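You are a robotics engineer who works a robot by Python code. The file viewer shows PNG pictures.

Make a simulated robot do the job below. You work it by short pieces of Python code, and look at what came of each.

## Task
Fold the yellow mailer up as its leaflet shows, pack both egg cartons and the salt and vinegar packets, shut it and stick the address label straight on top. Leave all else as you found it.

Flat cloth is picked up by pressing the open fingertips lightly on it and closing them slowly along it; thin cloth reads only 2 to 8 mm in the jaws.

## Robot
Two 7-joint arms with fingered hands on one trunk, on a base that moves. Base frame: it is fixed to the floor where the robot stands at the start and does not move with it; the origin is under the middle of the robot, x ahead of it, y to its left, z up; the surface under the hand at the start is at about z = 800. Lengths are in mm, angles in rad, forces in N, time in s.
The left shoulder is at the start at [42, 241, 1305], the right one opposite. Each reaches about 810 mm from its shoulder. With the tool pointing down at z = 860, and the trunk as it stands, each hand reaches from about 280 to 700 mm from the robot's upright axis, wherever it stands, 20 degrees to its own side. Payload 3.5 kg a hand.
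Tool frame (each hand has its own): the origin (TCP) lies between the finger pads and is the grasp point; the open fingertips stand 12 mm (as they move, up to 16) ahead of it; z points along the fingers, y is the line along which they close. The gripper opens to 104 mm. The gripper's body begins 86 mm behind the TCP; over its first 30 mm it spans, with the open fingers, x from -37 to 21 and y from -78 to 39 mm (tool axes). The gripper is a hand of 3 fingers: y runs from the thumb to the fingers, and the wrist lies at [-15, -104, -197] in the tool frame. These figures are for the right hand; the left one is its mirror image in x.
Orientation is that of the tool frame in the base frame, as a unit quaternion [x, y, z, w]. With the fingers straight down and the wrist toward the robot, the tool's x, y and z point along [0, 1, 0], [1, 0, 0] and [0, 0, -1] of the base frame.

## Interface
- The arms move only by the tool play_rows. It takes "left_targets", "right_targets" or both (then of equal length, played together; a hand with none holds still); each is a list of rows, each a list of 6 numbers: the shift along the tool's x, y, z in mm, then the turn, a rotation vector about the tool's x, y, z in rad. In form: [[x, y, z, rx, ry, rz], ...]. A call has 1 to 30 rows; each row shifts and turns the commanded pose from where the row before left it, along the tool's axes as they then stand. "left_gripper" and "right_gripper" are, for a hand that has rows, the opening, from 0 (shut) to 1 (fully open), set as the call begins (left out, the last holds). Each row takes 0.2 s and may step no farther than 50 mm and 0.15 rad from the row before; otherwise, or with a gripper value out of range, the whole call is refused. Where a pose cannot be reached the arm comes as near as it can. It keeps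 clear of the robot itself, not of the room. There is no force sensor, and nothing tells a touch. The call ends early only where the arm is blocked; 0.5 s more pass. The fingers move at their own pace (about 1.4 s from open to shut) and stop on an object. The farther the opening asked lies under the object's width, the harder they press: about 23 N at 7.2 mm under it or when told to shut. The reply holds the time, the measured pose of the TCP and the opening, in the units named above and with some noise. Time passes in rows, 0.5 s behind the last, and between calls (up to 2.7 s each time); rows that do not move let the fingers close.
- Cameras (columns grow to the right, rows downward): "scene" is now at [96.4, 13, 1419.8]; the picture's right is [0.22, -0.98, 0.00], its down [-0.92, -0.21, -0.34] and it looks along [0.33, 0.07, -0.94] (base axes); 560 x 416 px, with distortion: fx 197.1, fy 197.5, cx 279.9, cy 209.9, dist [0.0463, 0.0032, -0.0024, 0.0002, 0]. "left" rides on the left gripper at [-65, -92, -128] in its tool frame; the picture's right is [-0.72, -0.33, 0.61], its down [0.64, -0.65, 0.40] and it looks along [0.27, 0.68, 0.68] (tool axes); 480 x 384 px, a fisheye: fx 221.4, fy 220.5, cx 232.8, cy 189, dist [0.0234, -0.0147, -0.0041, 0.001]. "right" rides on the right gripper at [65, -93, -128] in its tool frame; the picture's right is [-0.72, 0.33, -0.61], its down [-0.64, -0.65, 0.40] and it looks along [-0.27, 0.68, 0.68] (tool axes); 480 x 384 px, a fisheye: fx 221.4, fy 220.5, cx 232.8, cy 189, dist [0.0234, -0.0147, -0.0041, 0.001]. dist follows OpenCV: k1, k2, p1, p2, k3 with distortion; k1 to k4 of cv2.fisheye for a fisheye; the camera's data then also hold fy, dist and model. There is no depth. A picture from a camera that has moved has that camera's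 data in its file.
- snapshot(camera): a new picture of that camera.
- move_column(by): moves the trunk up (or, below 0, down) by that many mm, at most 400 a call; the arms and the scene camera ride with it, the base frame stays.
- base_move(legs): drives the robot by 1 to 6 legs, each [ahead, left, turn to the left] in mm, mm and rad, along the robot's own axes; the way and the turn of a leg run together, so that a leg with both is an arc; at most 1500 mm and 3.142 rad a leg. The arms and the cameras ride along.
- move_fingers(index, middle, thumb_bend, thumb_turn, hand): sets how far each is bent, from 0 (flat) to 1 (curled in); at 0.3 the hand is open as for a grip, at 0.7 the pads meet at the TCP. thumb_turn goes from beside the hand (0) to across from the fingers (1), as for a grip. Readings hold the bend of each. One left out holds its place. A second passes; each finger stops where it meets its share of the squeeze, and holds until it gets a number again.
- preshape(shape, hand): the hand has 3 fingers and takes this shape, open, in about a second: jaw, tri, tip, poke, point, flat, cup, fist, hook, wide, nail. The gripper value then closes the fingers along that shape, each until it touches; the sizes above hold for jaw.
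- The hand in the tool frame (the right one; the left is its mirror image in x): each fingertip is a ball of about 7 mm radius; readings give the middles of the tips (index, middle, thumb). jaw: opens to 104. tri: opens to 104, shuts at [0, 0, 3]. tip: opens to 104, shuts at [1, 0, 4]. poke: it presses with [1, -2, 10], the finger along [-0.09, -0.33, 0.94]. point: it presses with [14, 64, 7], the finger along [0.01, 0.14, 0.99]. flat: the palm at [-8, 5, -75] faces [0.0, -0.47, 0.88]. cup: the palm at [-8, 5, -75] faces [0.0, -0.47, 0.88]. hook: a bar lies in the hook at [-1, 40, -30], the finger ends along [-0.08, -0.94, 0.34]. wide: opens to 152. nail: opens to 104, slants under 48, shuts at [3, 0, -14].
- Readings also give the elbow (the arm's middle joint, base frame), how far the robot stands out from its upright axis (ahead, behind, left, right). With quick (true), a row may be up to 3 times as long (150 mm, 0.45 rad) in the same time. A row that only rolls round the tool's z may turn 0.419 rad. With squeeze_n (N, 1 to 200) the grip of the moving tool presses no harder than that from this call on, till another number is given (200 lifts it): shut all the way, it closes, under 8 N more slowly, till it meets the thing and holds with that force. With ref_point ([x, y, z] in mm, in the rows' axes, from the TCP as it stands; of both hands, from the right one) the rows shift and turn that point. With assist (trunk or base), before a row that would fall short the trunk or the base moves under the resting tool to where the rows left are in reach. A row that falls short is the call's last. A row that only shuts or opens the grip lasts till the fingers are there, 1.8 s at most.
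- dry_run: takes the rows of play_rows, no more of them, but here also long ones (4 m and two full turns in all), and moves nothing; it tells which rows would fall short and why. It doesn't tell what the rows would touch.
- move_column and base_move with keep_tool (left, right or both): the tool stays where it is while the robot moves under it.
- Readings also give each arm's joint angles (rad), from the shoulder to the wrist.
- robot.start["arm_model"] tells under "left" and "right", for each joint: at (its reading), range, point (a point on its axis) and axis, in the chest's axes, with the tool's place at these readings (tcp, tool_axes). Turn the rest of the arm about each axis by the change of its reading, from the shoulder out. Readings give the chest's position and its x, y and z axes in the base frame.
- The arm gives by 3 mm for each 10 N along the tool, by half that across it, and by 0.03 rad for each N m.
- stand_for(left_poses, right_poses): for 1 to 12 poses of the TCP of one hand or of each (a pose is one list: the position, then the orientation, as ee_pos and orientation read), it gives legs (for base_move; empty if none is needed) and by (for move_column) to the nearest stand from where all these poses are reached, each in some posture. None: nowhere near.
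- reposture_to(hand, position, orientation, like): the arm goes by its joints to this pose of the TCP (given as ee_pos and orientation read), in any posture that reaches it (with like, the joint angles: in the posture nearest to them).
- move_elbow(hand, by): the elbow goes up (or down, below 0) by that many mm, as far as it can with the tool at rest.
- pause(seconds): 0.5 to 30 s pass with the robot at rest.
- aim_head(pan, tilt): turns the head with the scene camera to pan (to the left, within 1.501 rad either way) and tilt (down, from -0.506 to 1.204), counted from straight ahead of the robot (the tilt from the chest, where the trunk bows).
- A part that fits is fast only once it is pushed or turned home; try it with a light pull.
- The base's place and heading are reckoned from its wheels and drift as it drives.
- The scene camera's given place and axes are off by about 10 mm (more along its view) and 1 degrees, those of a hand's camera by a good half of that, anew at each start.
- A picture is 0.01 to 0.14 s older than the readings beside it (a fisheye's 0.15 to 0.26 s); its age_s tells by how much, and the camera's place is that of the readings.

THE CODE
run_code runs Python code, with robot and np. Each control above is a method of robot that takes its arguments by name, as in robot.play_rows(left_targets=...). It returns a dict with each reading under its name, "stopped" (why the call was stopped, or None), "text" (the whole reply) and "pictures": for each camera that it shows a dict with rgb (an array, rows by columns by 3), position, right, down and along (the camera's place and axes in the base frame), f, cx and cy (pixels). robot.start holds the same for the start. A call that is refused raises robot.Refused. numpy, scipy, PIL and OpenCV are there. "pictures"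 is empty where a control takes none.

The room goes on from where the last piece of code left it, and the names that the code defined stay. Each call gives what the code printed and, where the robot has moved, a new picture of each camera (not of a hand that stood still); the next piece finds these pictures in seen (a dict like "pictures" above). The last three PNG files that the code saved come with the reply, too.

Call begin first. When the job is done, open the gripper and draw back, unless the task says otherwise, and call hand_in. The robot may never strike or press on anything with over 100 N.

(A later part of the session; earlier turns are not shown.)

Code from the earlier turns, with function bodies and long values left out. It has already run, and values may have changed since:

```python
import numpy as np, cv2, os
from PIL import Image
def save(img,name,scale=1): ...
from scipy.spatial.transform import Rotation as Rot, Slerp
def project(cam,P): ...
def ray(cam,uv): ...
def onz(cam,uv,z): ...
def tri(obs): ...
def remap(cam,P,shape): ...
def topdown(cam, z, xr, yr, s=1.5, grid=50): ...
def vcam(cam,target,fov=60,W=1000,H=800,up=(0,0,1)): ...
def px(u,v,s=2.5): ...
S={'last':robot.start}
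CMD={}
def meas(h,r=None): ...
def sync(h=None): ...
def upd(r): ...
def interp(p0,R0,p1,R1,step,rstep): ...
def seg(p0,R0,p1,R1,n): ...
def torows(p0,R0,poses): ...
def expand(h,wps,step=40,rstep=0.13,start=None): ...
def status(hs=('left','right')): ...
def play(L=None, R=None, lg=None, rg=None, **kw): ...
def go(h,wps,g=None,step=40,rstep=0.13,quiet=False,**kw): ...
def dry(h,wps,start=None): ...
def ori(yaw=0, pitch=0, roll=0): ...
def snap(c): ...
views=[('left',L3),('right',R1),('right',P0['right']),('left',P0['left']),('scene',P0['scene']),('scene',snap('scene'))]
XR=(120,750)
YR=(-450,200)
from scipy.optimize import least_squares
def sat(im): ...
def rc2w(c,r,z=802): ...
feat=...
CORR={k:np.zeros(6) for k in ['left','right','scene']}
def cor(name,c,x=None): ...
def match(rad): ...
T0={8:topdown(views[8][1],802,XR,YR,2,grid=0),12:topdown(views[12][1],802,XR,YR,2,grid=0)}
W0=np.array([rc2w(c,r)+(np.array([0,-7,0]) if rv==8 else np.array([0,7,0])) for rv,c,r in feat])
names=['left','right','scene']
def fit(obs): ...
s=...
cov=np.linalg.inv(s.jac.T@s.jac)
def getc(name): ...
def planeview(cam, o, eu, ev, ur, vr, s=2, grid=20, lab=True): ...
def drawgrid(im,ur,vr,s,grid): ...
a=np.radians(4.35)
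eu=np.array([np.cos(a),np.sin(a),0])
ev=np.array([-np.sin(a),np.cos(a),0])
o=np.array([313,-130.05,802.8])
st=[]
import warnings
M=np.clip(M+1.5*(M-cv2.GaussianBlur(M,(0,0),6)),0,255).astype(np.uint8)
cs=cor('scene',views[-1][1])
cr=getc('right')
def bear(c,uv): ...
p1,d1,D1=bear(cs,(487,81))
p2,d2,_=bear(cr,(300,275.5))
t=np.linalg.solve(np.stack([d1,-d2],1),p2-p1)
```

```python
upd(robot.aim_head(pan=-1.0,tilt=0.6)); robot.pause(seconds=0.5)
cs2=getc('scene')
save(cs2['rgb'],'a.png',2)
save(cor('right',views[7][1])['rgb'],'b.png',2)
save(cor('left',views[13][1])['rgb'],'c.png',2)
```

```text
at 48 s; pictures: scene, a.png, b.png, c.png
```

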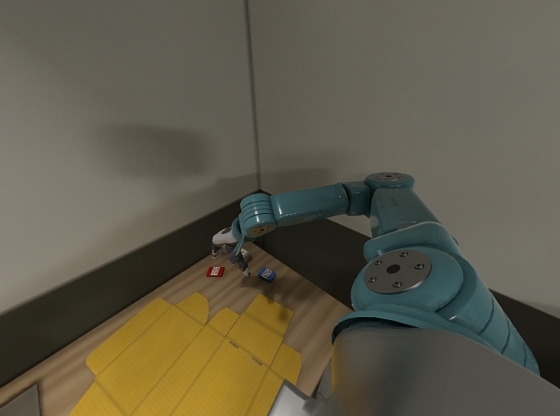

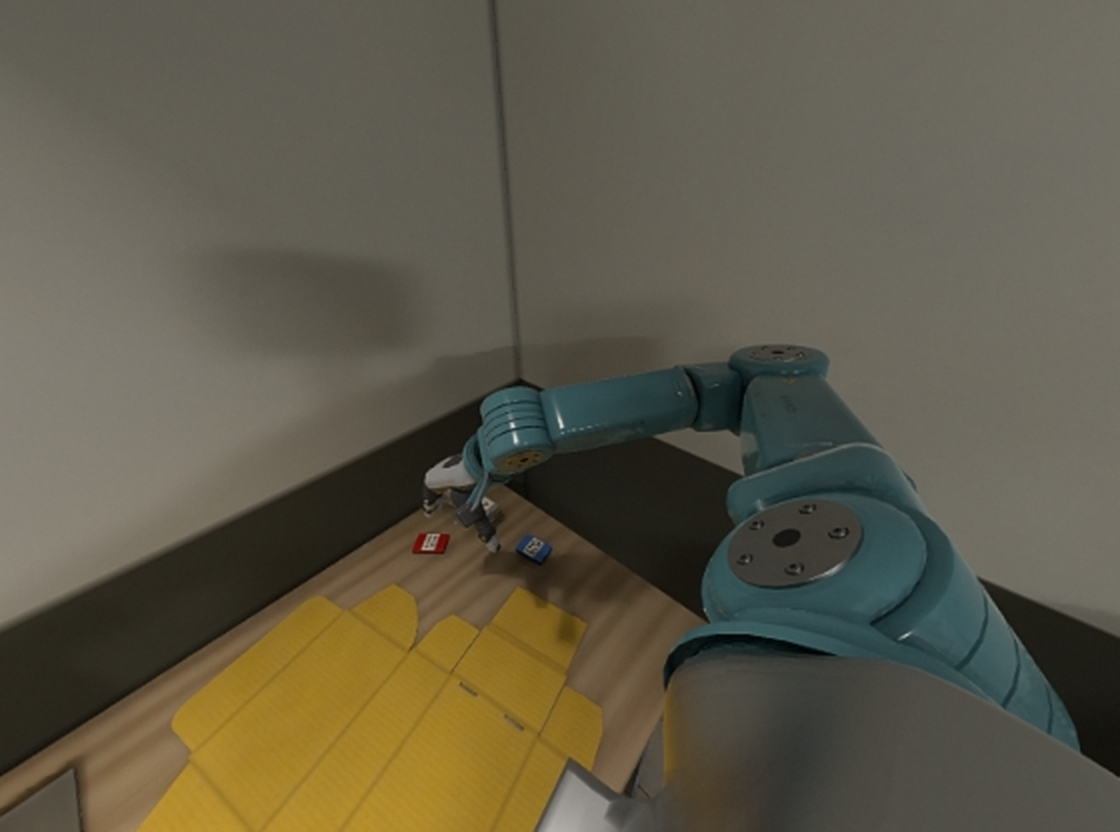

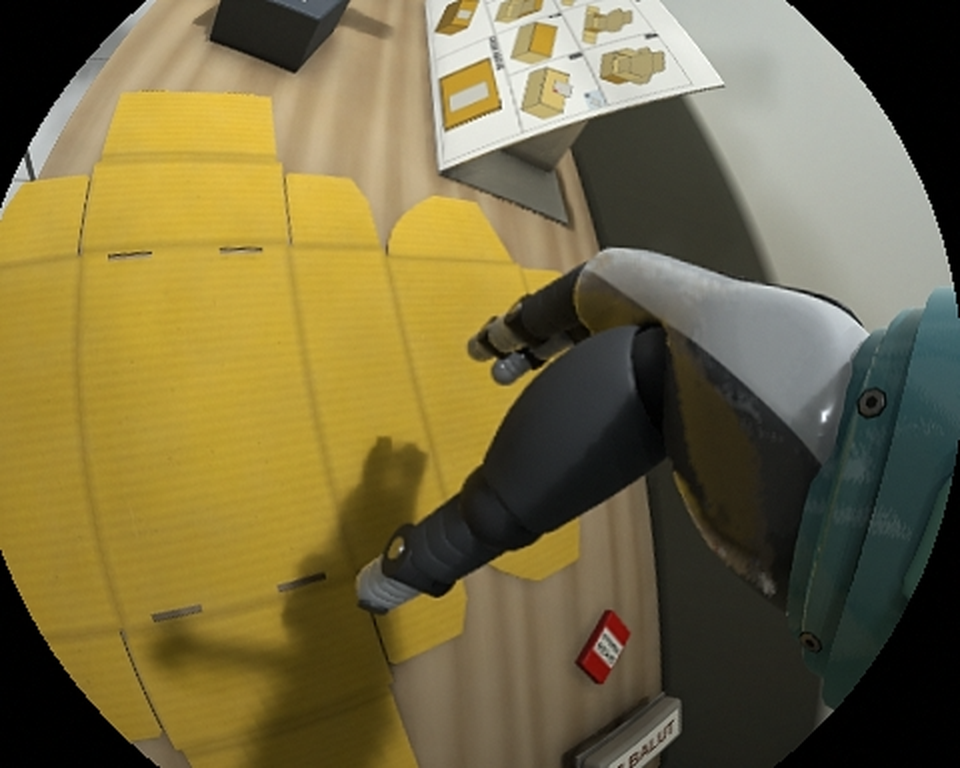

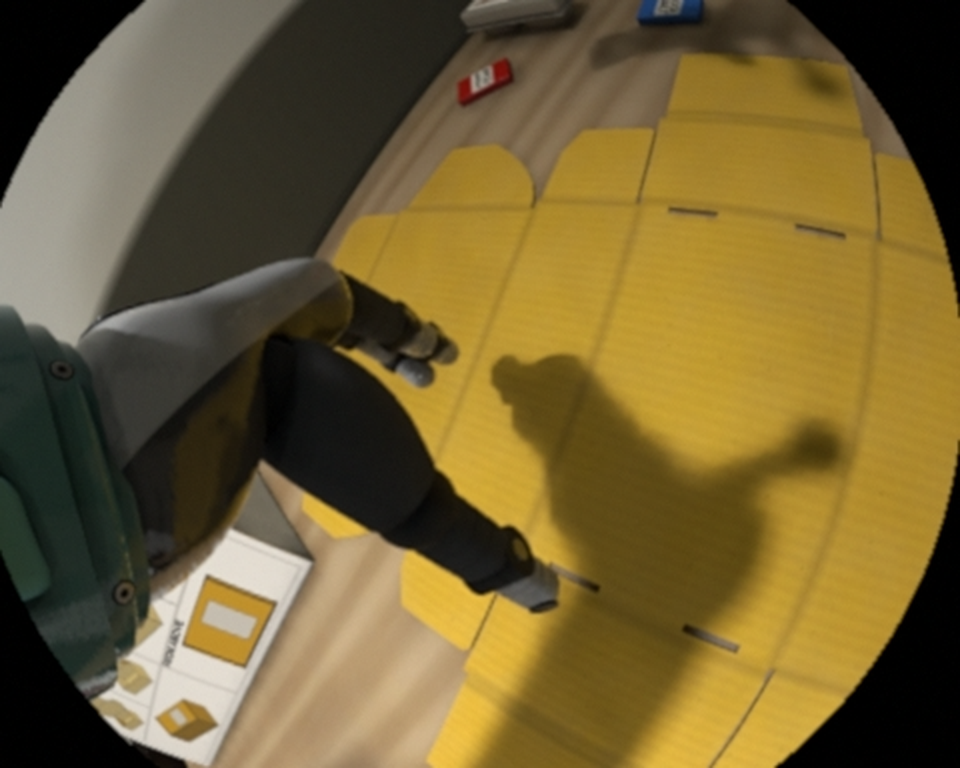

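```python
for h in (850,880,900,920,950):
    print(h,'scene back',onz(cs2,[(0,315),(130,250),(260,190)],h)[:,:2].tolist().__repr__()[:0],np.round(onz(cs2,[(0,315),(150,240),(260,190),(550,310)],h)[:,:2]).tolist(),
      'hand',np.round(onz(cr,[(200,30),(260,95),(371,300),(360,370)],h)[:,:2]).tolist(), np.round(onz(cor('right',views[7][1]),[(345,50),(385,135)],h)[:,:2]).tolist())
```

```text
850 scene back  [[1005.0, 73.0], [973.0, -337.0], [853.0, -999.0], [-396.0, -867.0]] hand [[1199.0, 41.0], [1121.0, -326.0], [717.0, -1205.0], [401.0, -1168.0]] [[1699.0, 845.0], [1599.0, 140.0]]
880 scene back  [[962.0, 65.0], [931.0, -326.0], [817.0, -956.0], [-373.0, -831.0]] hand [[1119.0, 13.0], [1047.0, -320.0], [681.0, -1119.0], [394.0, -1085.0]] [[1527.0, 717.0], [1439.0, 99.0]]
900 scene back  [[933.0, 60.0], [904.0, -318.0], [793.0, -927.0], [-358.0, -806.0]] hand [[1065.0, -6.0], [999.0, -317.0], [657.0, -1062.0], [389.0, -1030.0]] [[1412.0, 631.0], [1332.0, 72.0]]
920 scene back  [[904.0, 55.0], [876.0, -310.0], [769.0, -899.0], [-342.0, -782.0]] hand [[1011.0, -25.0], [950.0, -314.0], [633.0, -1005.0], [385.0, -975.0]] [[1297.0, 546.0], [1226.0, 45.0]]
950 scene back  [[861.0, 47.0], [834.0, -299.0], [733.0, -856.0], [-319.0, -745.0]] hand [[931.0, -54.0], [877.0, -308.0], [596.0, -919.0], [377.0, -893.0]] [[1125.0, 418.0], [1066.0, 4.0]]
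at 48 s; pictures: none, as the robot has not moved
```

```python
upd(robot.aim_head(pan=-1.5,tilt=0.6)); robot.pause(seconds=0.5)
cs3=getc('scene')
save(cs3['rgb'],'a.png',2)
upd(robot.aim_head(pan=1.5,tilt=0.6)); robot.pause(seconds=0.5)
cs4=getc('scene')
save(cs4['rgb'],'b.png',2)
upd(robot.aim_head(pan=0,tilt=1.1))
```

```text
at 56 s; pictures: scene, a.png, b.png
```

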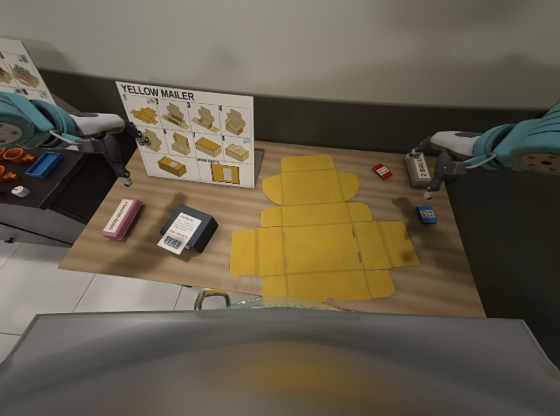

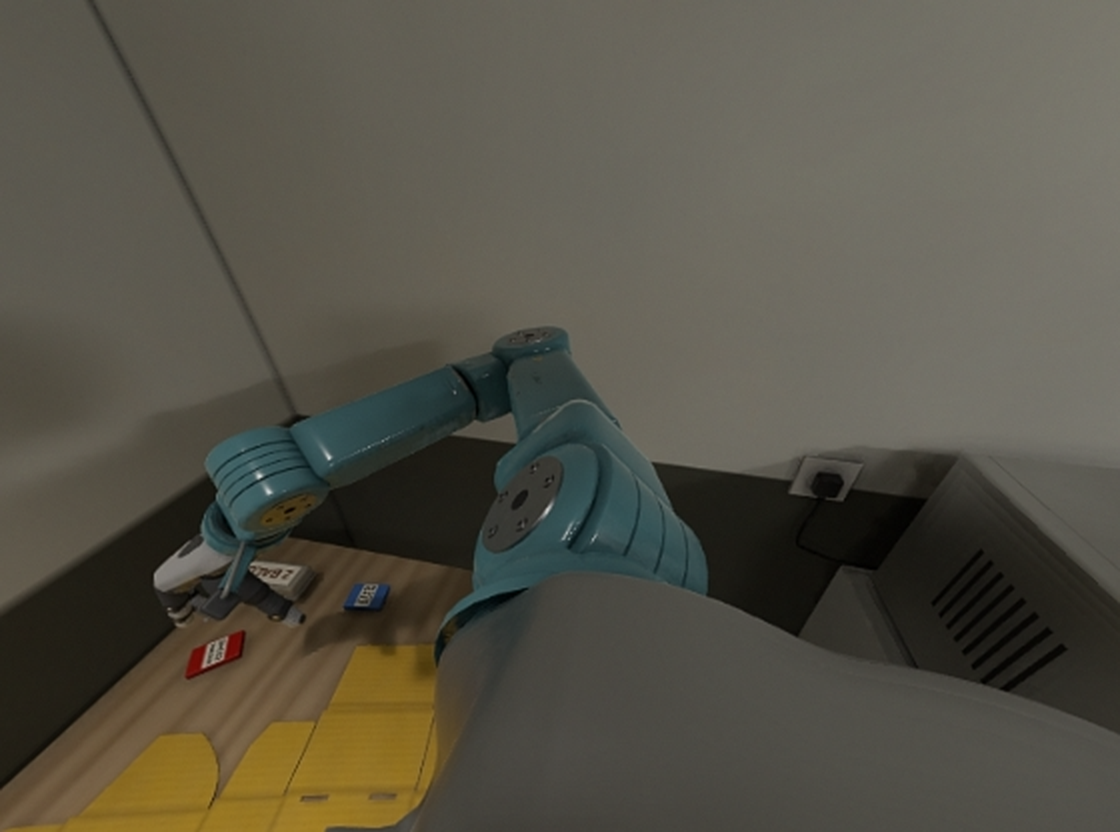

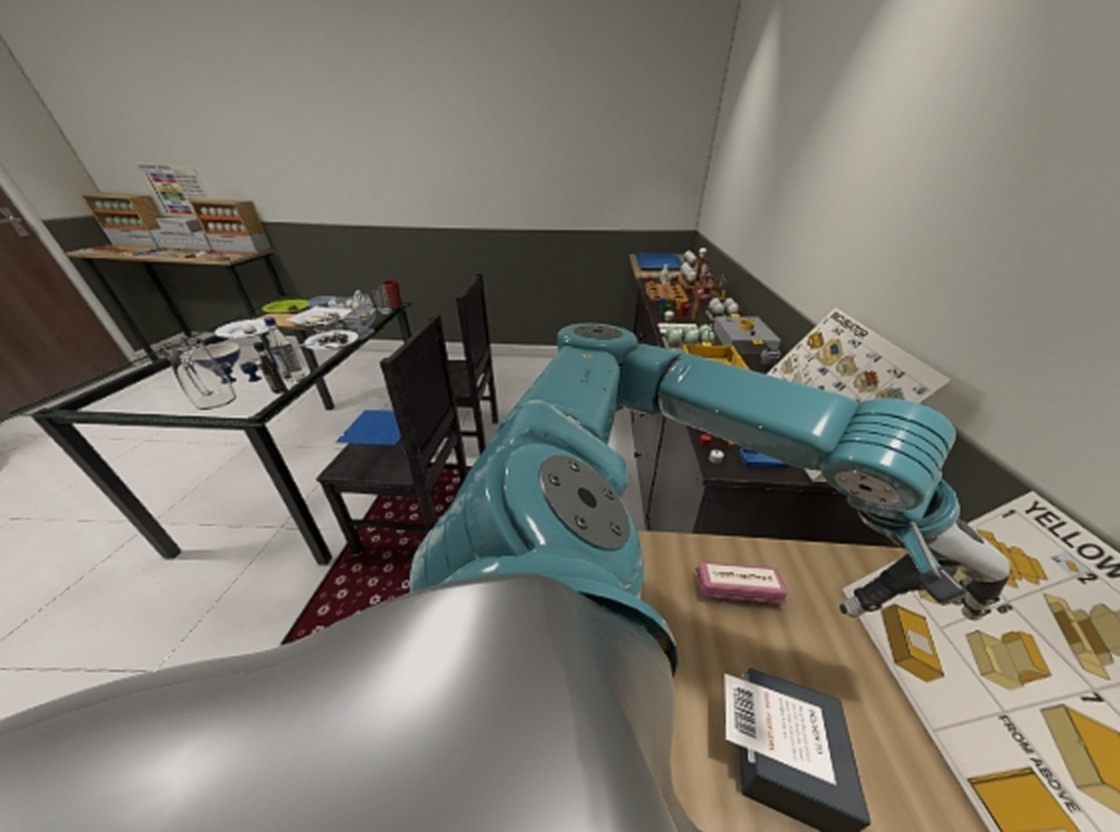

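```python
for uv in [(481,226),(420,283),(400,318),(438,286),(413,238)]:
    d=ray(cs3,uv)[0]
    print(uv,[np.round(cs3['position']+d*(y-cs3['position'][1])/d[1]).tolist() for y in (-500,-600,-680)])
print(robot.dry_run(right_targets=[[0,0,0,0,0,0]])['text'])
```

```text
(481, 226) [[-370.0, -500.0, 1197.0], [-475.0, -600.0, 1124.0], [-558.0, -680.0, 1066.0]]
(420, 283) [[-324.0, -500.0, 987.0], [-417.0, -600.0, 861.0], [-492.0, -680.0, 760.0]]
(400, 318) [[-328.0, -500.0, 800.0], [-423.0, -600.0, 626.0], [-498.0, -680.0, 487.0]]
(438, 286) [[-372.0, -500.0, 981.0], [-478.0, -600.0, 853.0], [-562.0, -680.0, 751.0]]
(413, 238) [[-249.0, -500.0, 1152.0], [-323.0, -600.0, 1067.0], [-382.0, -680.0, 999.0]]
every row is in reach
right fingertips at the last pose, as now bent (base frame): [[477.0, -324.0, 1047.0], [478.0, -341.0, 1046.0], [360.0, -330.0, 1048.0]]
at 56 s; pictures: scene
```

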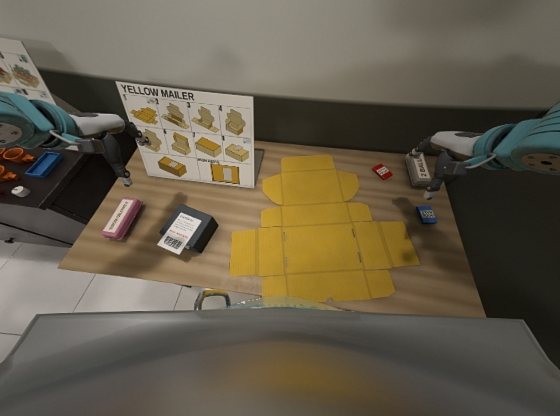

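```python
go('right',[((420,-270,1050),ori(0,0,0))],quiet=True)
go('left',[((420,270,1080),ori(0,0,0))],quiet=True)
r=upd(robot.base_move(legs=[[-115,-85,0]])); sync()
print(r['text'])
upd(robot.aim_head(pan=0,tilt=1.0))
```

```text
time_s: 59.2
left_ee_pos: [305.9, 186.8, 1080.5]
left_orientation: [0.707, 0.707, 0.0, -0.001]
left_width: 103.6
left_shape: jaw
left_bend: [0.3, 0.3, 0.3, 0.97]
left_fingertips: [[-5.7, 58.6, 2.7], [10.5, 59.0, 4.9], [0.3, -59.0, 2.4]]
left_joint angles: [1.051, 1.213, -1.03, 2.346, 0.859, -1.386, 1.086]
left_elbow: [45.7, 431.4, 1247.8]
right_ee_pos: [305.5, -351.8, 1048.1]
right_orientation: [0.708, 0.706, 0.001, 0.0]
right_width: 103.7
right_shape: jaw
right_bend: [0.3, 0.3, 0.3, 0.97]
right_fingertips: [[5.7, 58.3, 2.8], [-11.0, 58.5, 3.4], [-0.1, -59.4, 1.9]]
right_joint angles: [0.948, 1.194, -1.033, 2.328, 0.754, -1.339, 1.105]
right_elbow: [39.3, -597.4, 1229.6]
trunk travel left (down, up): [-400.0, 354.0]
robot x, y, heading: [-112.7, -83.8, 0.001]
stands out: [497.0, 240.0, 584.0, 581.0]
chest position: [-92.5, -84.6, 1304.0]
chest axes: [[0.9981, -0.0018, -0.0618], [0.0018, 1.0, -0.0004], [0.0618, 0.0003, 0.9981]]
head pan, tilt: [0.0, 1.098]
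at 60 s; pictures: scene, right, left
```

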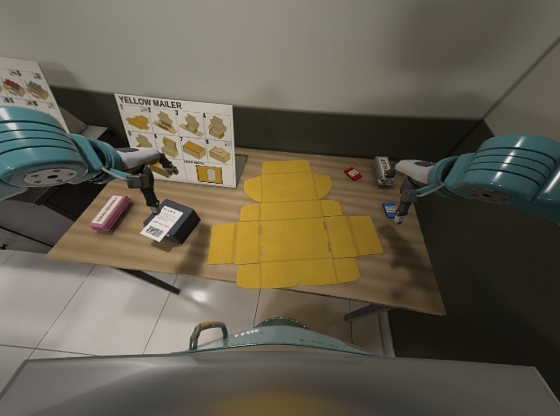

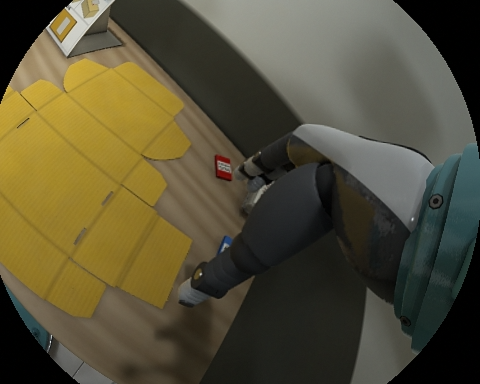

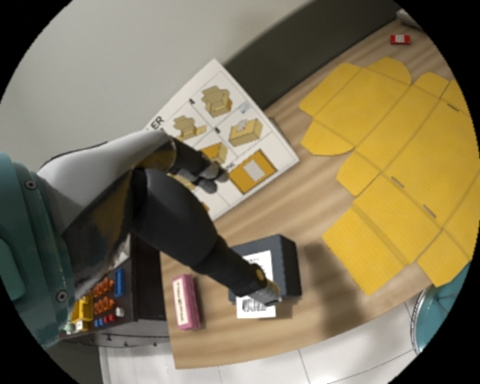

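```python
print(dry('left',[((330,0,900),ori(-65,25,0))]))
go('right',[((400,-180,920),ori(0,0,0))])
go('left',[((330,60,1000),ori(-40,10,0)),((400,-20,900),ori(-60,25,0))])
robot.pause(seconds=0.6)
def handview(cam,h='right',s=3,ur=(-40,230),vr=(-150,130),x=0):
    p,R=meas(h)
    # image up = -z tool, image right = +y tool   (seen from +x tool side is mirrored as needed)
    return planeview(cam,p+R.apply([x,0,0]),R.apply([0,0,-1]),R.apply([0,1,0]),ur,vr,s,20)
c=getc('left'); print(c['position'])
save(handview(c),'a.png')
```

```text
every row is in reach
left fingertips at the last pose, as now bent (base frame): [[347.0, -52.0, 922.0], [363.0, -46.0, 921.0], [308.0, 47.0, 873.0]]
right pos [ 399.4 -181.7  919.7] err [-0.6 -1.7 -0.3] rot err 0.003 w 103.7 j [0.922, 0.456, -1.244, 1.667, 0.358, -1.318, 1.166]
left pos [400.4 -21.6 898.4] err [ 0.4 -1.6 -1.6] rot err 0.002 w 103.6 j [0.901, 0.627, -1.356, 1.401, 1.902, -0.284, -0.976]
[273.8  71.9 974.4]
at 65 s; pictures: scene, right, left, a.png
```

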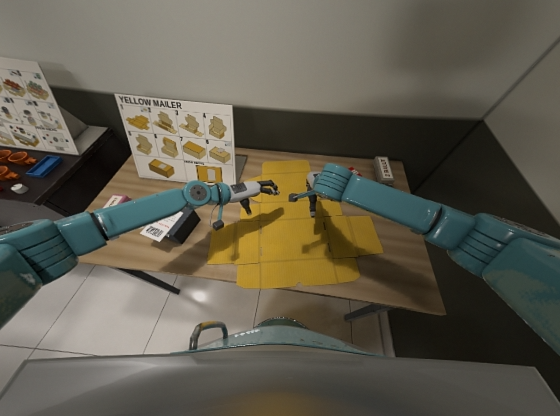

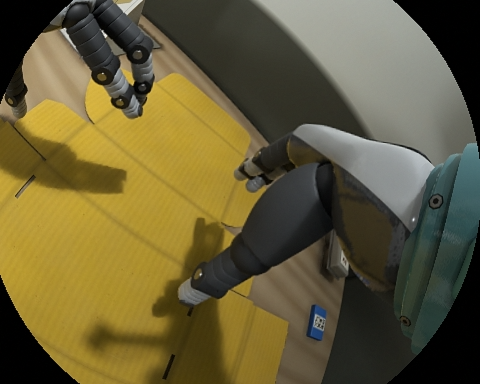

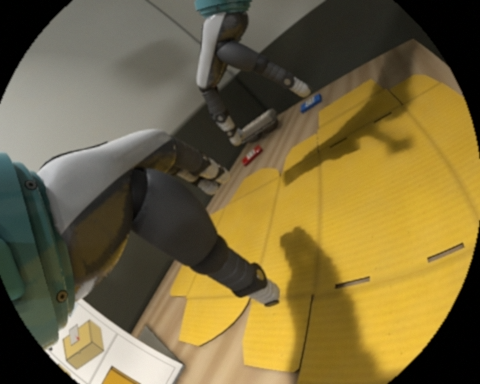

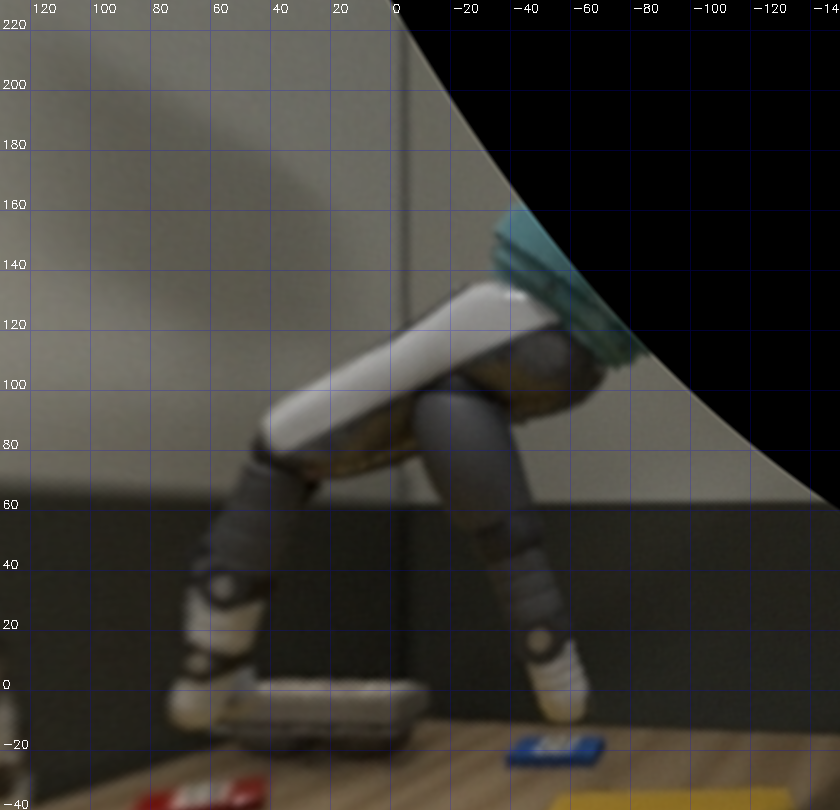

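```python
def grip(h,g,n=1,**kw):
    ps=[CMD[h]]*n
    return play(L=ps,lg=g,**kw) if h=='left' else play(R=ps,rg=g,**kw)
def shape(h,s): return upd(robot.preshape(shape=s,hand=h))
def fing(h,**k): return upd(robot.move_fingers(hand=h,**k))
def tips(h):
    p,R=meas(h); return p+R.apply(np.array(S['last'][h+'_fingertips']))
ims=[];HV={}
def rec(name):
    robot.pause(seconds=0.5); c=getc('left'); r=S['last']; HV[name]=(c,meas('right'),r['right_fingertips'],r['right_bend'])
    im=handview(c,s=2.2,ur=(-30,150),vr=(-100,120)); cv2.putText(im,name,(200,40),0,0.7,(255,255,0),2); ims.append(im)
    print(name,r['right_width'],r['right_bend'],r['right_fingertips'])
grip('right',0.5);rec('jaw.5')
grip('right',0);rec('jaw0')
shape('right','nail');rec('nail1')
grip('right',0.45);rec('nail.45')
grip('right',0.25);rec('nail.25')
grip('right',0.0);rec('nail0')
for s in ['poke','point','flat','hook','wide','fist']:
    shape('right',s);rec(s)
save(np.vstack([np.hstack(ims[i:i+4]) for i in (0,4,8)]),'a.png')
```

```text
jaw.5 49.7 [0.5, 0.51, 0.51, 1.0] [[7.4, 31.6, 4.2], [-11.4, 31.8, 3.5], [-0.3, -32.0, 2.0]]
jaw0 0.0 [0.7, 0.71, 0.7, 1.0] [[6.0, 2.6, 3.5], [-10.5, 2.9, 2.6], [-0.3, -5.5, 3.4]]
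nail1 96.0 [0.33, 0.92, 0.32, 0.98] [[1.2, 52.8, 4.1], [-9.0, -5.4, -44.9], [-0.4, -53.8, 2.6]]
nail.45 46.4 [0.61, 0.93, 0.39, 1.0] [[1.2, 29.8, -13.6], [-9.2, -3.6, -46.4], [1.0, -31.0, -13.8]]
nail.25 24.4 [0.72, 0.93, 0.5, 1.0] [[2.2, 18.1, -14.4], [-8.8, -4.4, -49.1], [1.9, -20.4, -14.8]]
nail0 0.0 [0.76, 0.93, 0.51, 1.0] [[3.9, 5.0, -13.1], [-8.9, -4.2, -47.3], [2.4, -7.0, -15.0]]
poke 0.0 [0.68, 0.9, 1.0, 0.95] [[2.0, 5.2, 4.0], [-9.3, -3.3, -40.8], [9.8, -0.3, -39.3]]
point 0.0 [0.28, 0.98, 0.97, 0.6] [[14.4, 63.7, 0.2], [-9.1, -6.5, -56.3], [19.8, 33.4, -26.0]]
flat 95.9 [0.04, 0.06, 0.34, 0.2] [[10.7, 91.9, -19.8], [-10.7, 98.2, -11.9], [42.8, 56.3, -47.1]]
hook 40.1 [0.57, 0.5, 0.73, 0.11] [[8.4, 34.0, -16.2], [-9.3, 38.5, -9.4], [48.9, 50.2, -43.4]]
wide 127.1 [0.15, 0.19, 0.0, 0.78] [[6.7, 80.5, -12.7], [-11.4, 79.5, -10.8], [8.5, -74.6, -8.2]]
fist 0.1 [0.97, 0.96, 0.89, 0.62] [[5.3, -6.1, -54.2], [-9.2, -8.1, -52.1], [20.7, 22.3, -20.0]]
at 89 s; pictures: scene, right, a.png
```

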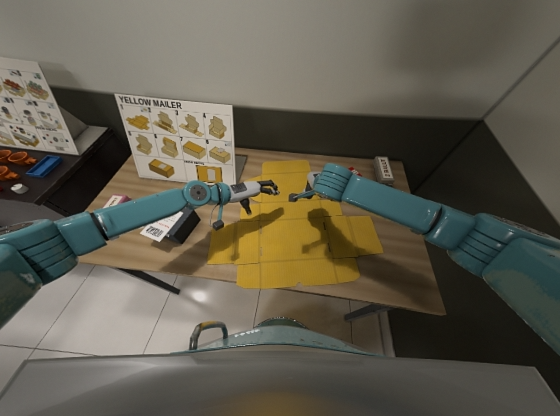

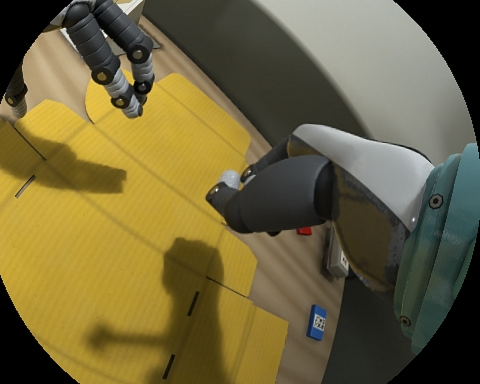

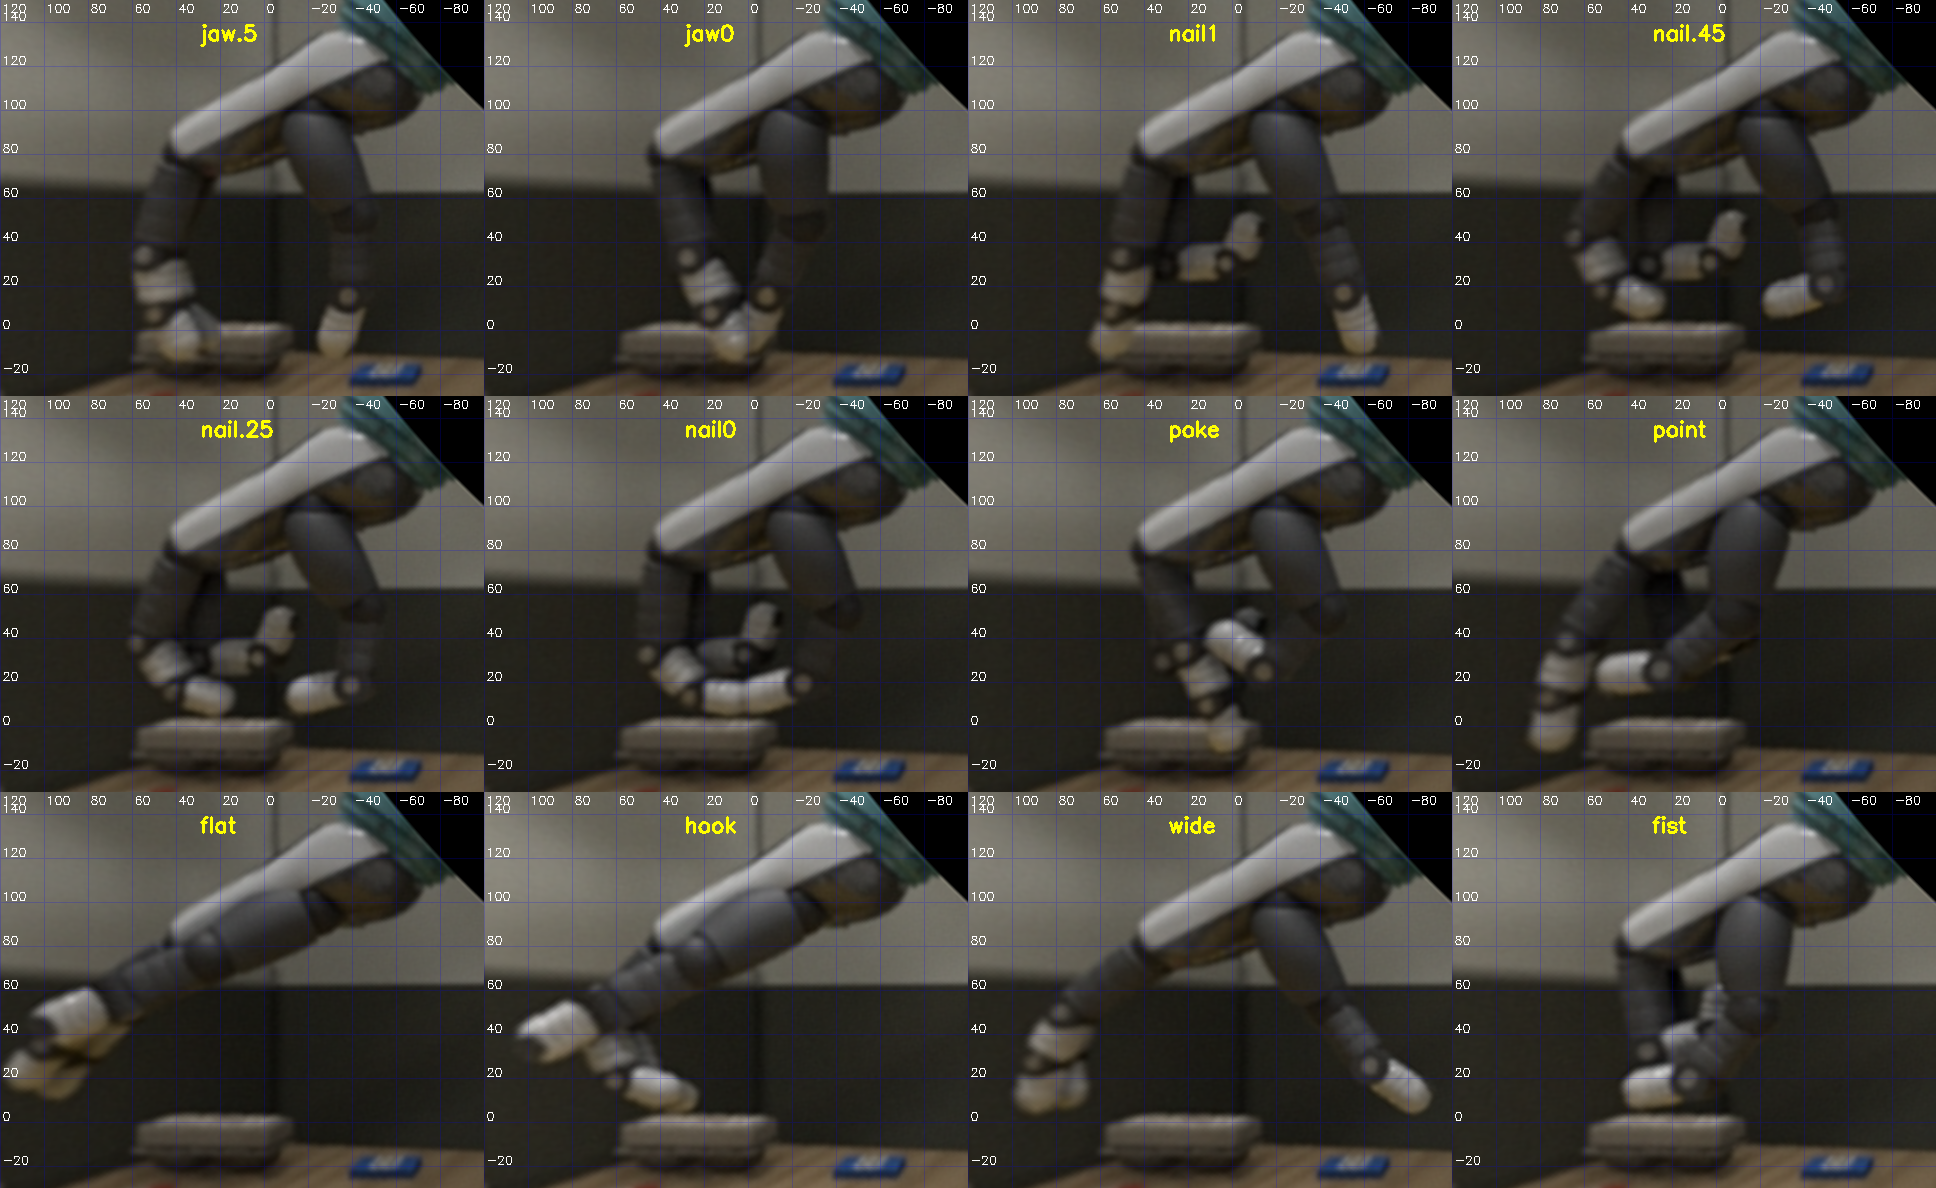

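```python
shape('right','jaw')
ZT=800.0; TH=2.8
# panels in blank coords (u,v); hinge (point, axis) ; positive angle = fold up/inward
def mirror(P): return [(u,-v) for u,v in P]
PAN={'base':(None,None,[(-79,-124),(-79,124),(79,124),(79,-124)]),
 'F':('base',((-79,0),(0,1)),[(-79,-120),(-162,-120),(-162,-10),(-153,0),(-162,10),(-162,120),(-79,120)]),
 'B':('base',((79,0),(0,-1)),[(79,-120),(163,-120),(163,120),(79,120)]),
 'lid':('B',((163,0),(0,-1)),[(163,-111),(316,-111),(316,111),(163,111)]),
 'T':('lid',((316,0),(0,-1)),[(316,-107),(378,-107),(390,-102),(394,-90),(394,90),(390,102),(378,107),(316,107)])}
for sname,sg in (('L',1),('R',-1)):
    m=lambda P:[(u,sg*v) for u,v in P]
    PAN['eF'+sname]=('F',((0,sg*120),(sg,0)),m([(-82,120),(-82,196),(-146,196),(-158,172),(-161,120)]))
    PAN['eB'+sname]=('B',((0,sg*120),(sg,0)),m([(83,120),(83,196),(146,196),(158,172),(161,120)]))
    PAN['S'+sname]=('base',((0,sg*124),(sg,0)),m([(-80,124),(-80,207),(80,207),(80,124)]))
    PAN['b'+sname]=('S'+sname,((0,sg*207),(sg,0)),m([(-77,207),(-77,214),(77,214),(77,207)]))
    PAN['I'+sname]=('b'+sname,((0,sg*214),(sg,0)),m([(-76,214),(-73,294),(73,294),(76,214)]))
    PAN['d'+sname]=('lid',((0,sg*111),(sg,0)),m([(165,111),(170,133),(185,153),(205,171),(230,186),(285,186),(310,111)]))
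BOX={'o':np.array([313,-130.05,ZT+TH/2]),'yaw':4.35}
ANG={k:0.0 for k in PAN}
def bR(box=None):
    box=box or BOX
    return Rot.from_euler('z',box['yaw'],degrees=True)
def B2W(u,v,z=0,box=None):
    # z above the table top
    box=box or BOX
    return np.array([box['o'][0],box['o'][1],ZT])+bR(box).apply([u,v,z])
def W2B(p,box=None):
    box=box or BOX
    return bR(box).inv().apply(np.asarray(p,float)-np.array([box['o'][0],box['o'][1],ZT]))
def pan_pts(name,pts,ang=None,box=None):
    ang=ang or ANG; box=box or BOX
    P=np.array([(p[0],p[1],p[2] if len(p)>2 else 0.) for p in pts],float)
    k=name
    while PAN[k][0] is not None:
        (hu,hv),(au,av)=PAN[k][1]; h=np.array([hu,hv,0.])
        P=Rot.from_rotvec(np.array([au,av,0.])*np.radians(ang[k])).apply(P-h)+h
        k=PAN[k][0]
    return box['o']+bR(box).apply(P)
def overlay(cam,ang=None,box=None,s=2.5,crop=None,col=(255,0,255),only=None):
    im=np.array(Image.fromarray(cam['rgb']).resize((int(cam['rgb'].shape[1]*s),int(cam['rgb'].shape[0]*s)),Image.LANCZOS))
    for k in (only or PAN):
        P=pan_pts(k,PAN[k][2],ang,box); P=np.vstack([P,P[:1]])
        Q=np.vstack([np.linspace(P[i],P[i+1],8) for i in range(len(P)-1)])
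        uv=(project(cam,Q)+0.5)*s-0.5
        if (uv<-5000).any(): 
            uv=uv[(uv>-5000).all(1)]
            if len(uv)<2: continue
        cv2.polylines(im,[np.round(uv*16).astype(np.int32)],False,col,1,cv2.LINE_AA,4)
    if crop is not None:
        x0,y0,x1,y1=[int(c*s) for c in crop]; im=im[y0:y1,x0:x1]
    return im
go('left',[((330,30,1000),ori(-20,-10,0))])
go('right',[((330,-270,1000),ori(20,-10,0))])
robot.pause(seconds=0.6)
cl,cr,cs=getc('left'),getc('right'),getc('scene')
save(overlay(cl),'a.png');save(overlay(cr),'b.png');save(overlay(cs,s=5,crop=(170,140,420,310)),'c.png')
```

```text
left pos [327.6  31.1 999. ] err [-2.4  1.1 -1. ] rot err 0.003 w 103.6 j [0.97, 0.616, -1.086, 1.991, 0.757, -1.503, 0.803]
right pos [ 328.6 -270.5 1001.9] err [-1.4 -0.5  1.9] rot err 0.009 w 97.4 j [1.037, 0.869, -1.155, 2.037, 0.897, -1.323, 0.733]
at 94 s; pictures: scene, right, left, a.png, b.png, c.png
```

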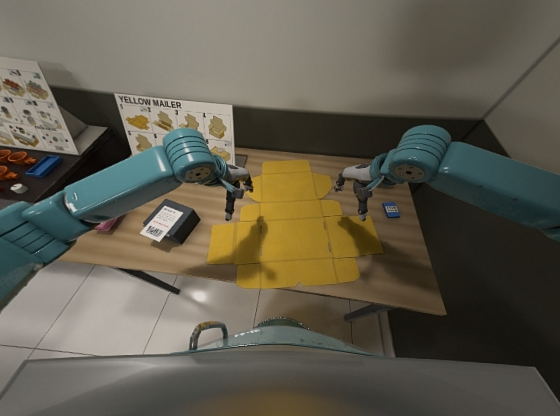

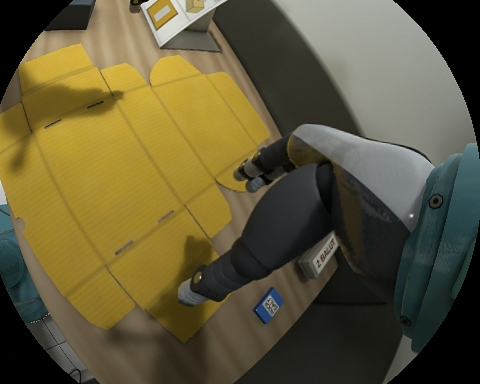

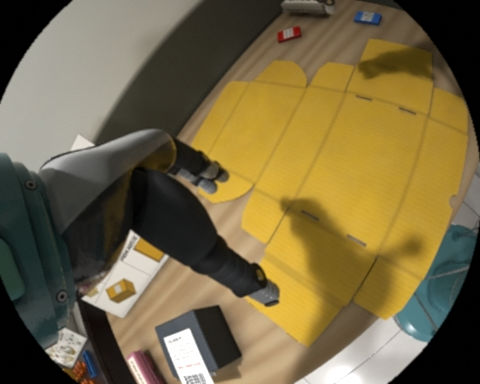

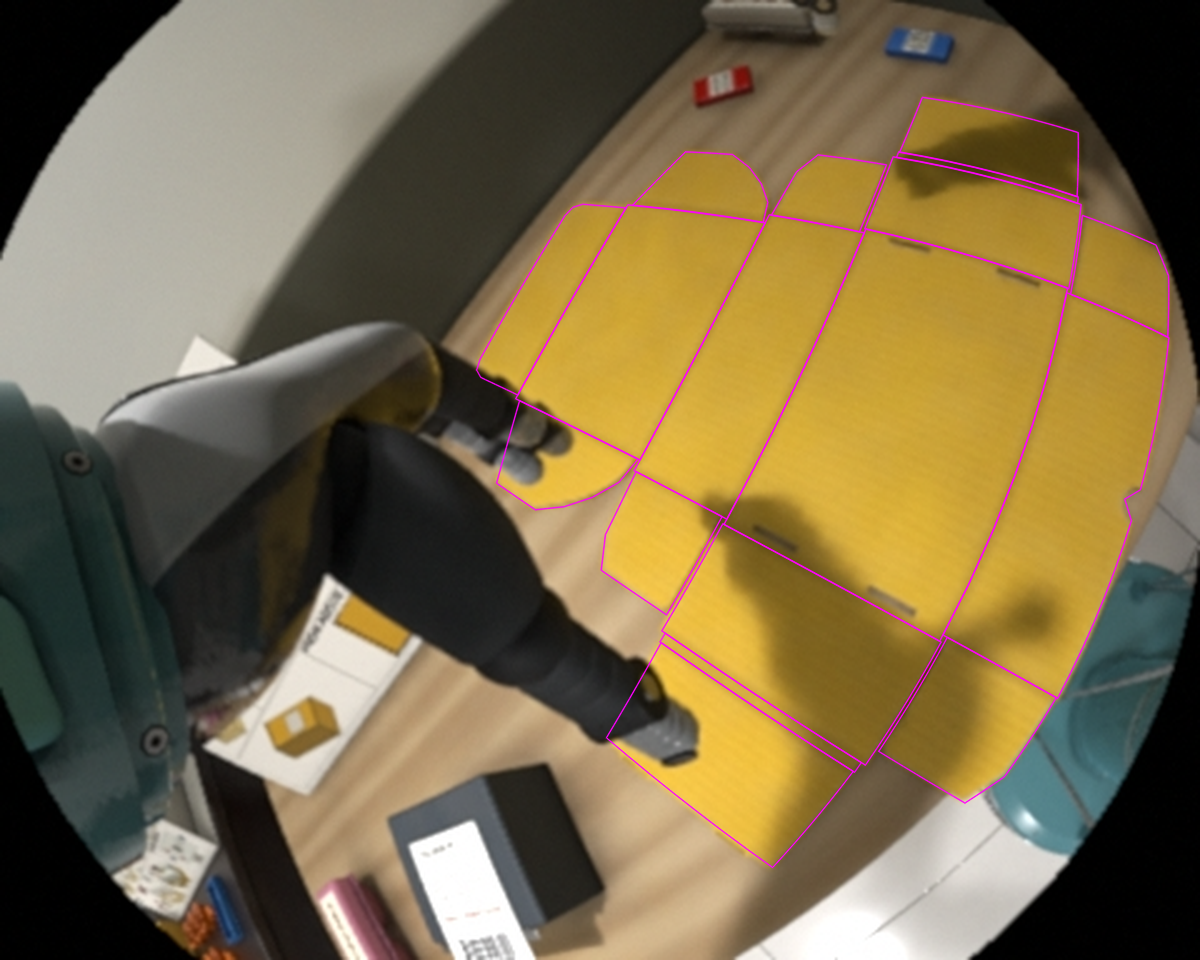

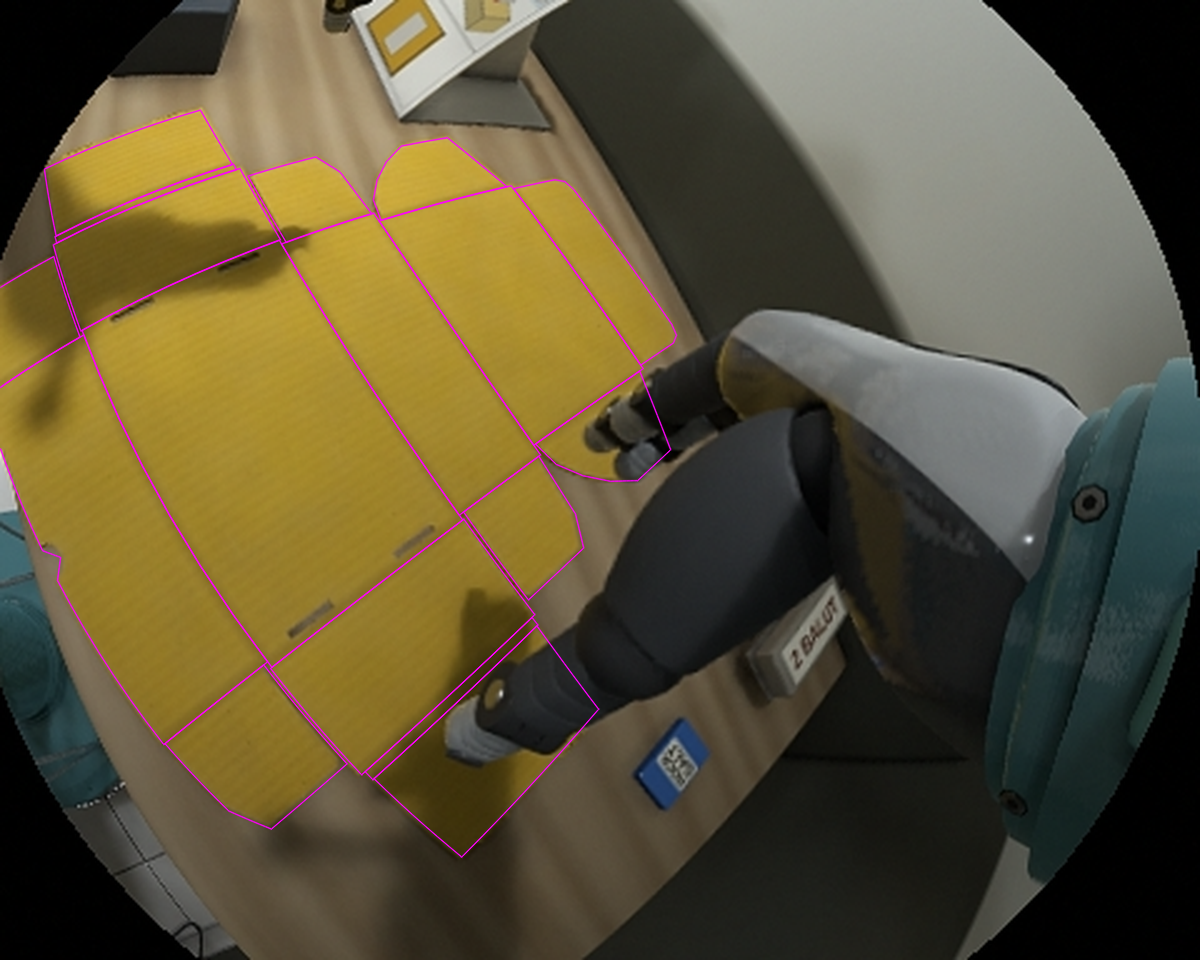

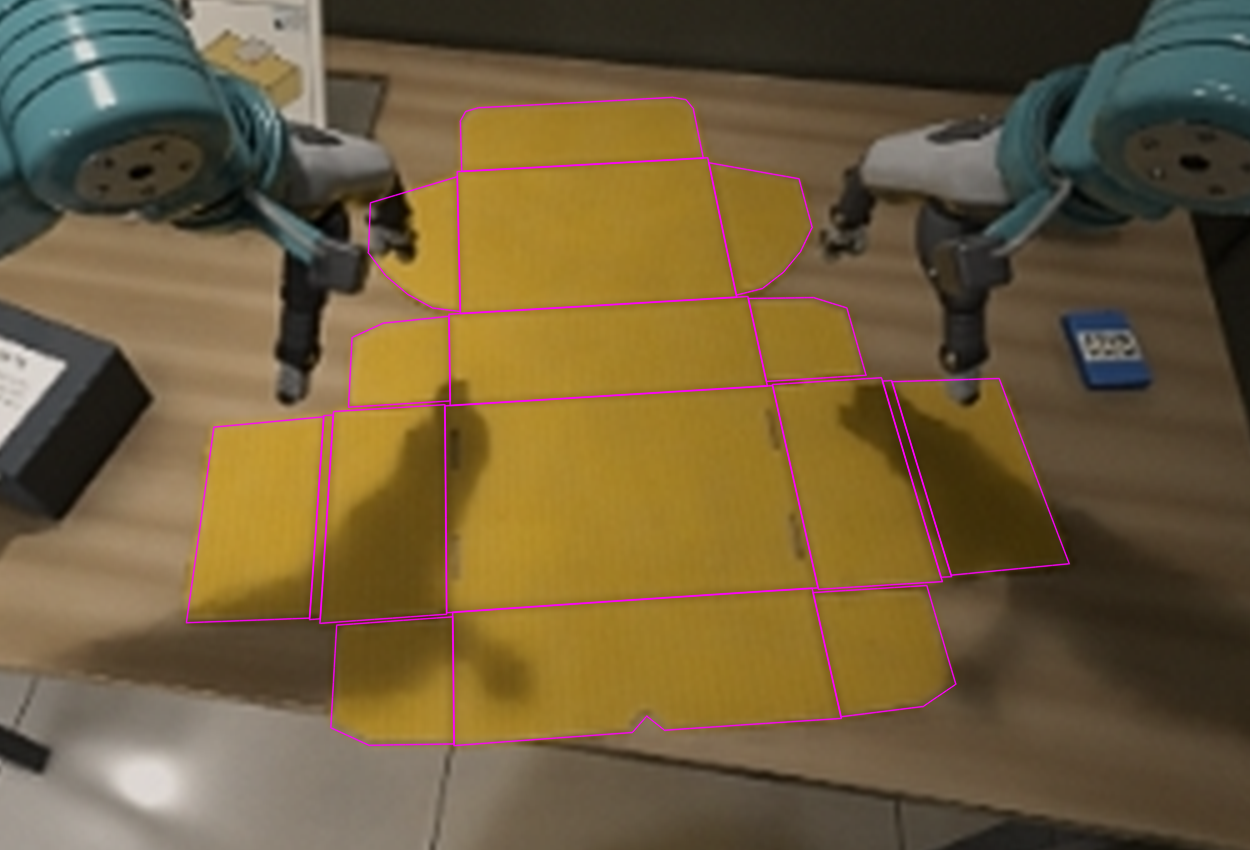

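```python
def bo(yaw=0,pitch=0,roll=0): return ori(BOX['yaw']+yaw,pitch,roll)
grip('left',0.5)
RL=bo(-60)
go('left',[(B2W(10,60,40),RL)])
go('left',[(B2W(10,60,20),RL)],step=10)
for z in (17,16,15,14,13,12,11):
    go('left',[(B2W(10,60,z),RL)],quiet=True)
    print(z,W2B(meas('left')[0]),S['last']['left_fingertips'],'%.4f'%(CMD['left'][1].inv()*meas('left')[1]).magnitude())
```

```text
left pos [316.7 -69.  840.1] err [-1.7  0.5  0.1] rot err 0.007 w 50.5 j [0.813, 0.431, -1.344, 1.552, 0.74, -0.775, 0.173]
left pos [317.5 -71.  820. ] err [-0.9 -1.5  0. ] rot err 0.006 w 50.5 j [0.791, 0.41, -1.353, 1.485, 0.733, -0.724, 0.148]
17 [ 8.3 59.3 18.3] [[-5.6, 32.9, 4.1], [11.4, 32.7, 4.2], [-0.1, -33.4, 3.0]] 0.0057
16 [ 8.4 60.5 17.6] [[-5.6, 32.9, 4.1], [11.4, 32.7, 4.2], [-0.1, -33.4, 3.0]] 0.0057
15 [ 9.  60.  15.3] [[-5.6, 32.9, 4.1], [11.4, 32.7, 4.2], [-0.1, -33.4, 3.0]] 0.0057
14 [ 9.  60.2 15. ] [[-5.6, 32.9, 4.1], [11.4, 32.7, 4.2], [-0.1, -33.4, 3.0]] 0.0067
13 [10.4 58.1 15.2] [[-5.6, 32.9, 4.1], [11.4, 32.7, 4.2], [-0.1, -33.4, 3.0]] 0.0072
12 [10.8 57.7 15. ] [[-5.6, 32.9, 4.1], [11.4, 32.7, 4.2], [0.4, -35.8, 3.4]] 0.0043
11 [10.7 57.9 15. ] [[-5.6, 32.9, 4.1], [11.4, 32.7, 4.2], [-0.3, -34.2, 3.2]] 0.0026
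at 103 s; pictures: scene, left
```

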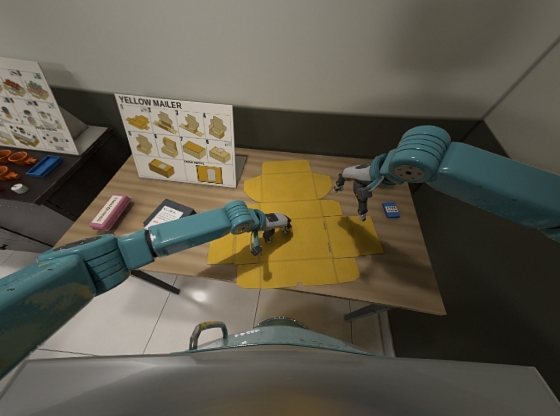

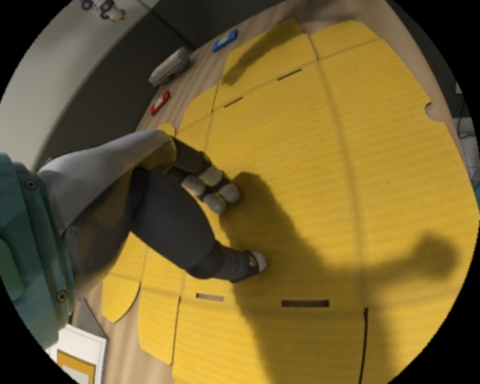

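```python
go('left',[(B2W(10,60,12.3),RL)],quiet=True)
shape('right','nail'); grip('right',0.45)
print(S['last']['right_fingertips'],S['last']['right_bend'])
fing('right',index=0.0)
print(S['last']['right_fingertips'],S['last']['right_bend'])
def tcp_for(pt,R,off): return np.asarray(pt,float)-R.apply(np.asarray(off,float))
TN=np.array(S['last']['right_fingertips'][2])
RR=bo(0)
print(dry('right',[(tcp_for(B2W(-176,-75,60),RR,TN),RR),(tcp_for(B2W(-176,-75,7),RR,TN),RR),(tcp_for(B2W(-80,-75,75),RR,TN),RR)]))
```

```text
[[1.0, 28.7, -13.4], [-8.4, -3.9, -47.5], [0.8, -30.1, -14.5]] [0.62, 0.93, 0.39, 1.0]
[[8.3, 57.9, -8.6], [-9.1, -4.5, -47.4], [1.3, -30.4, -14.0]] [0.34, 0.93, 0.39, 1.0]
every row is in reach
right fingertips at the last pose, as now bent (base frame): [[328.0, -199.0, 870.0], [266.0, -220.0, 909.0], [238.0, -212.0, 876.0]]
at 109 s; pictures: scene, right
```

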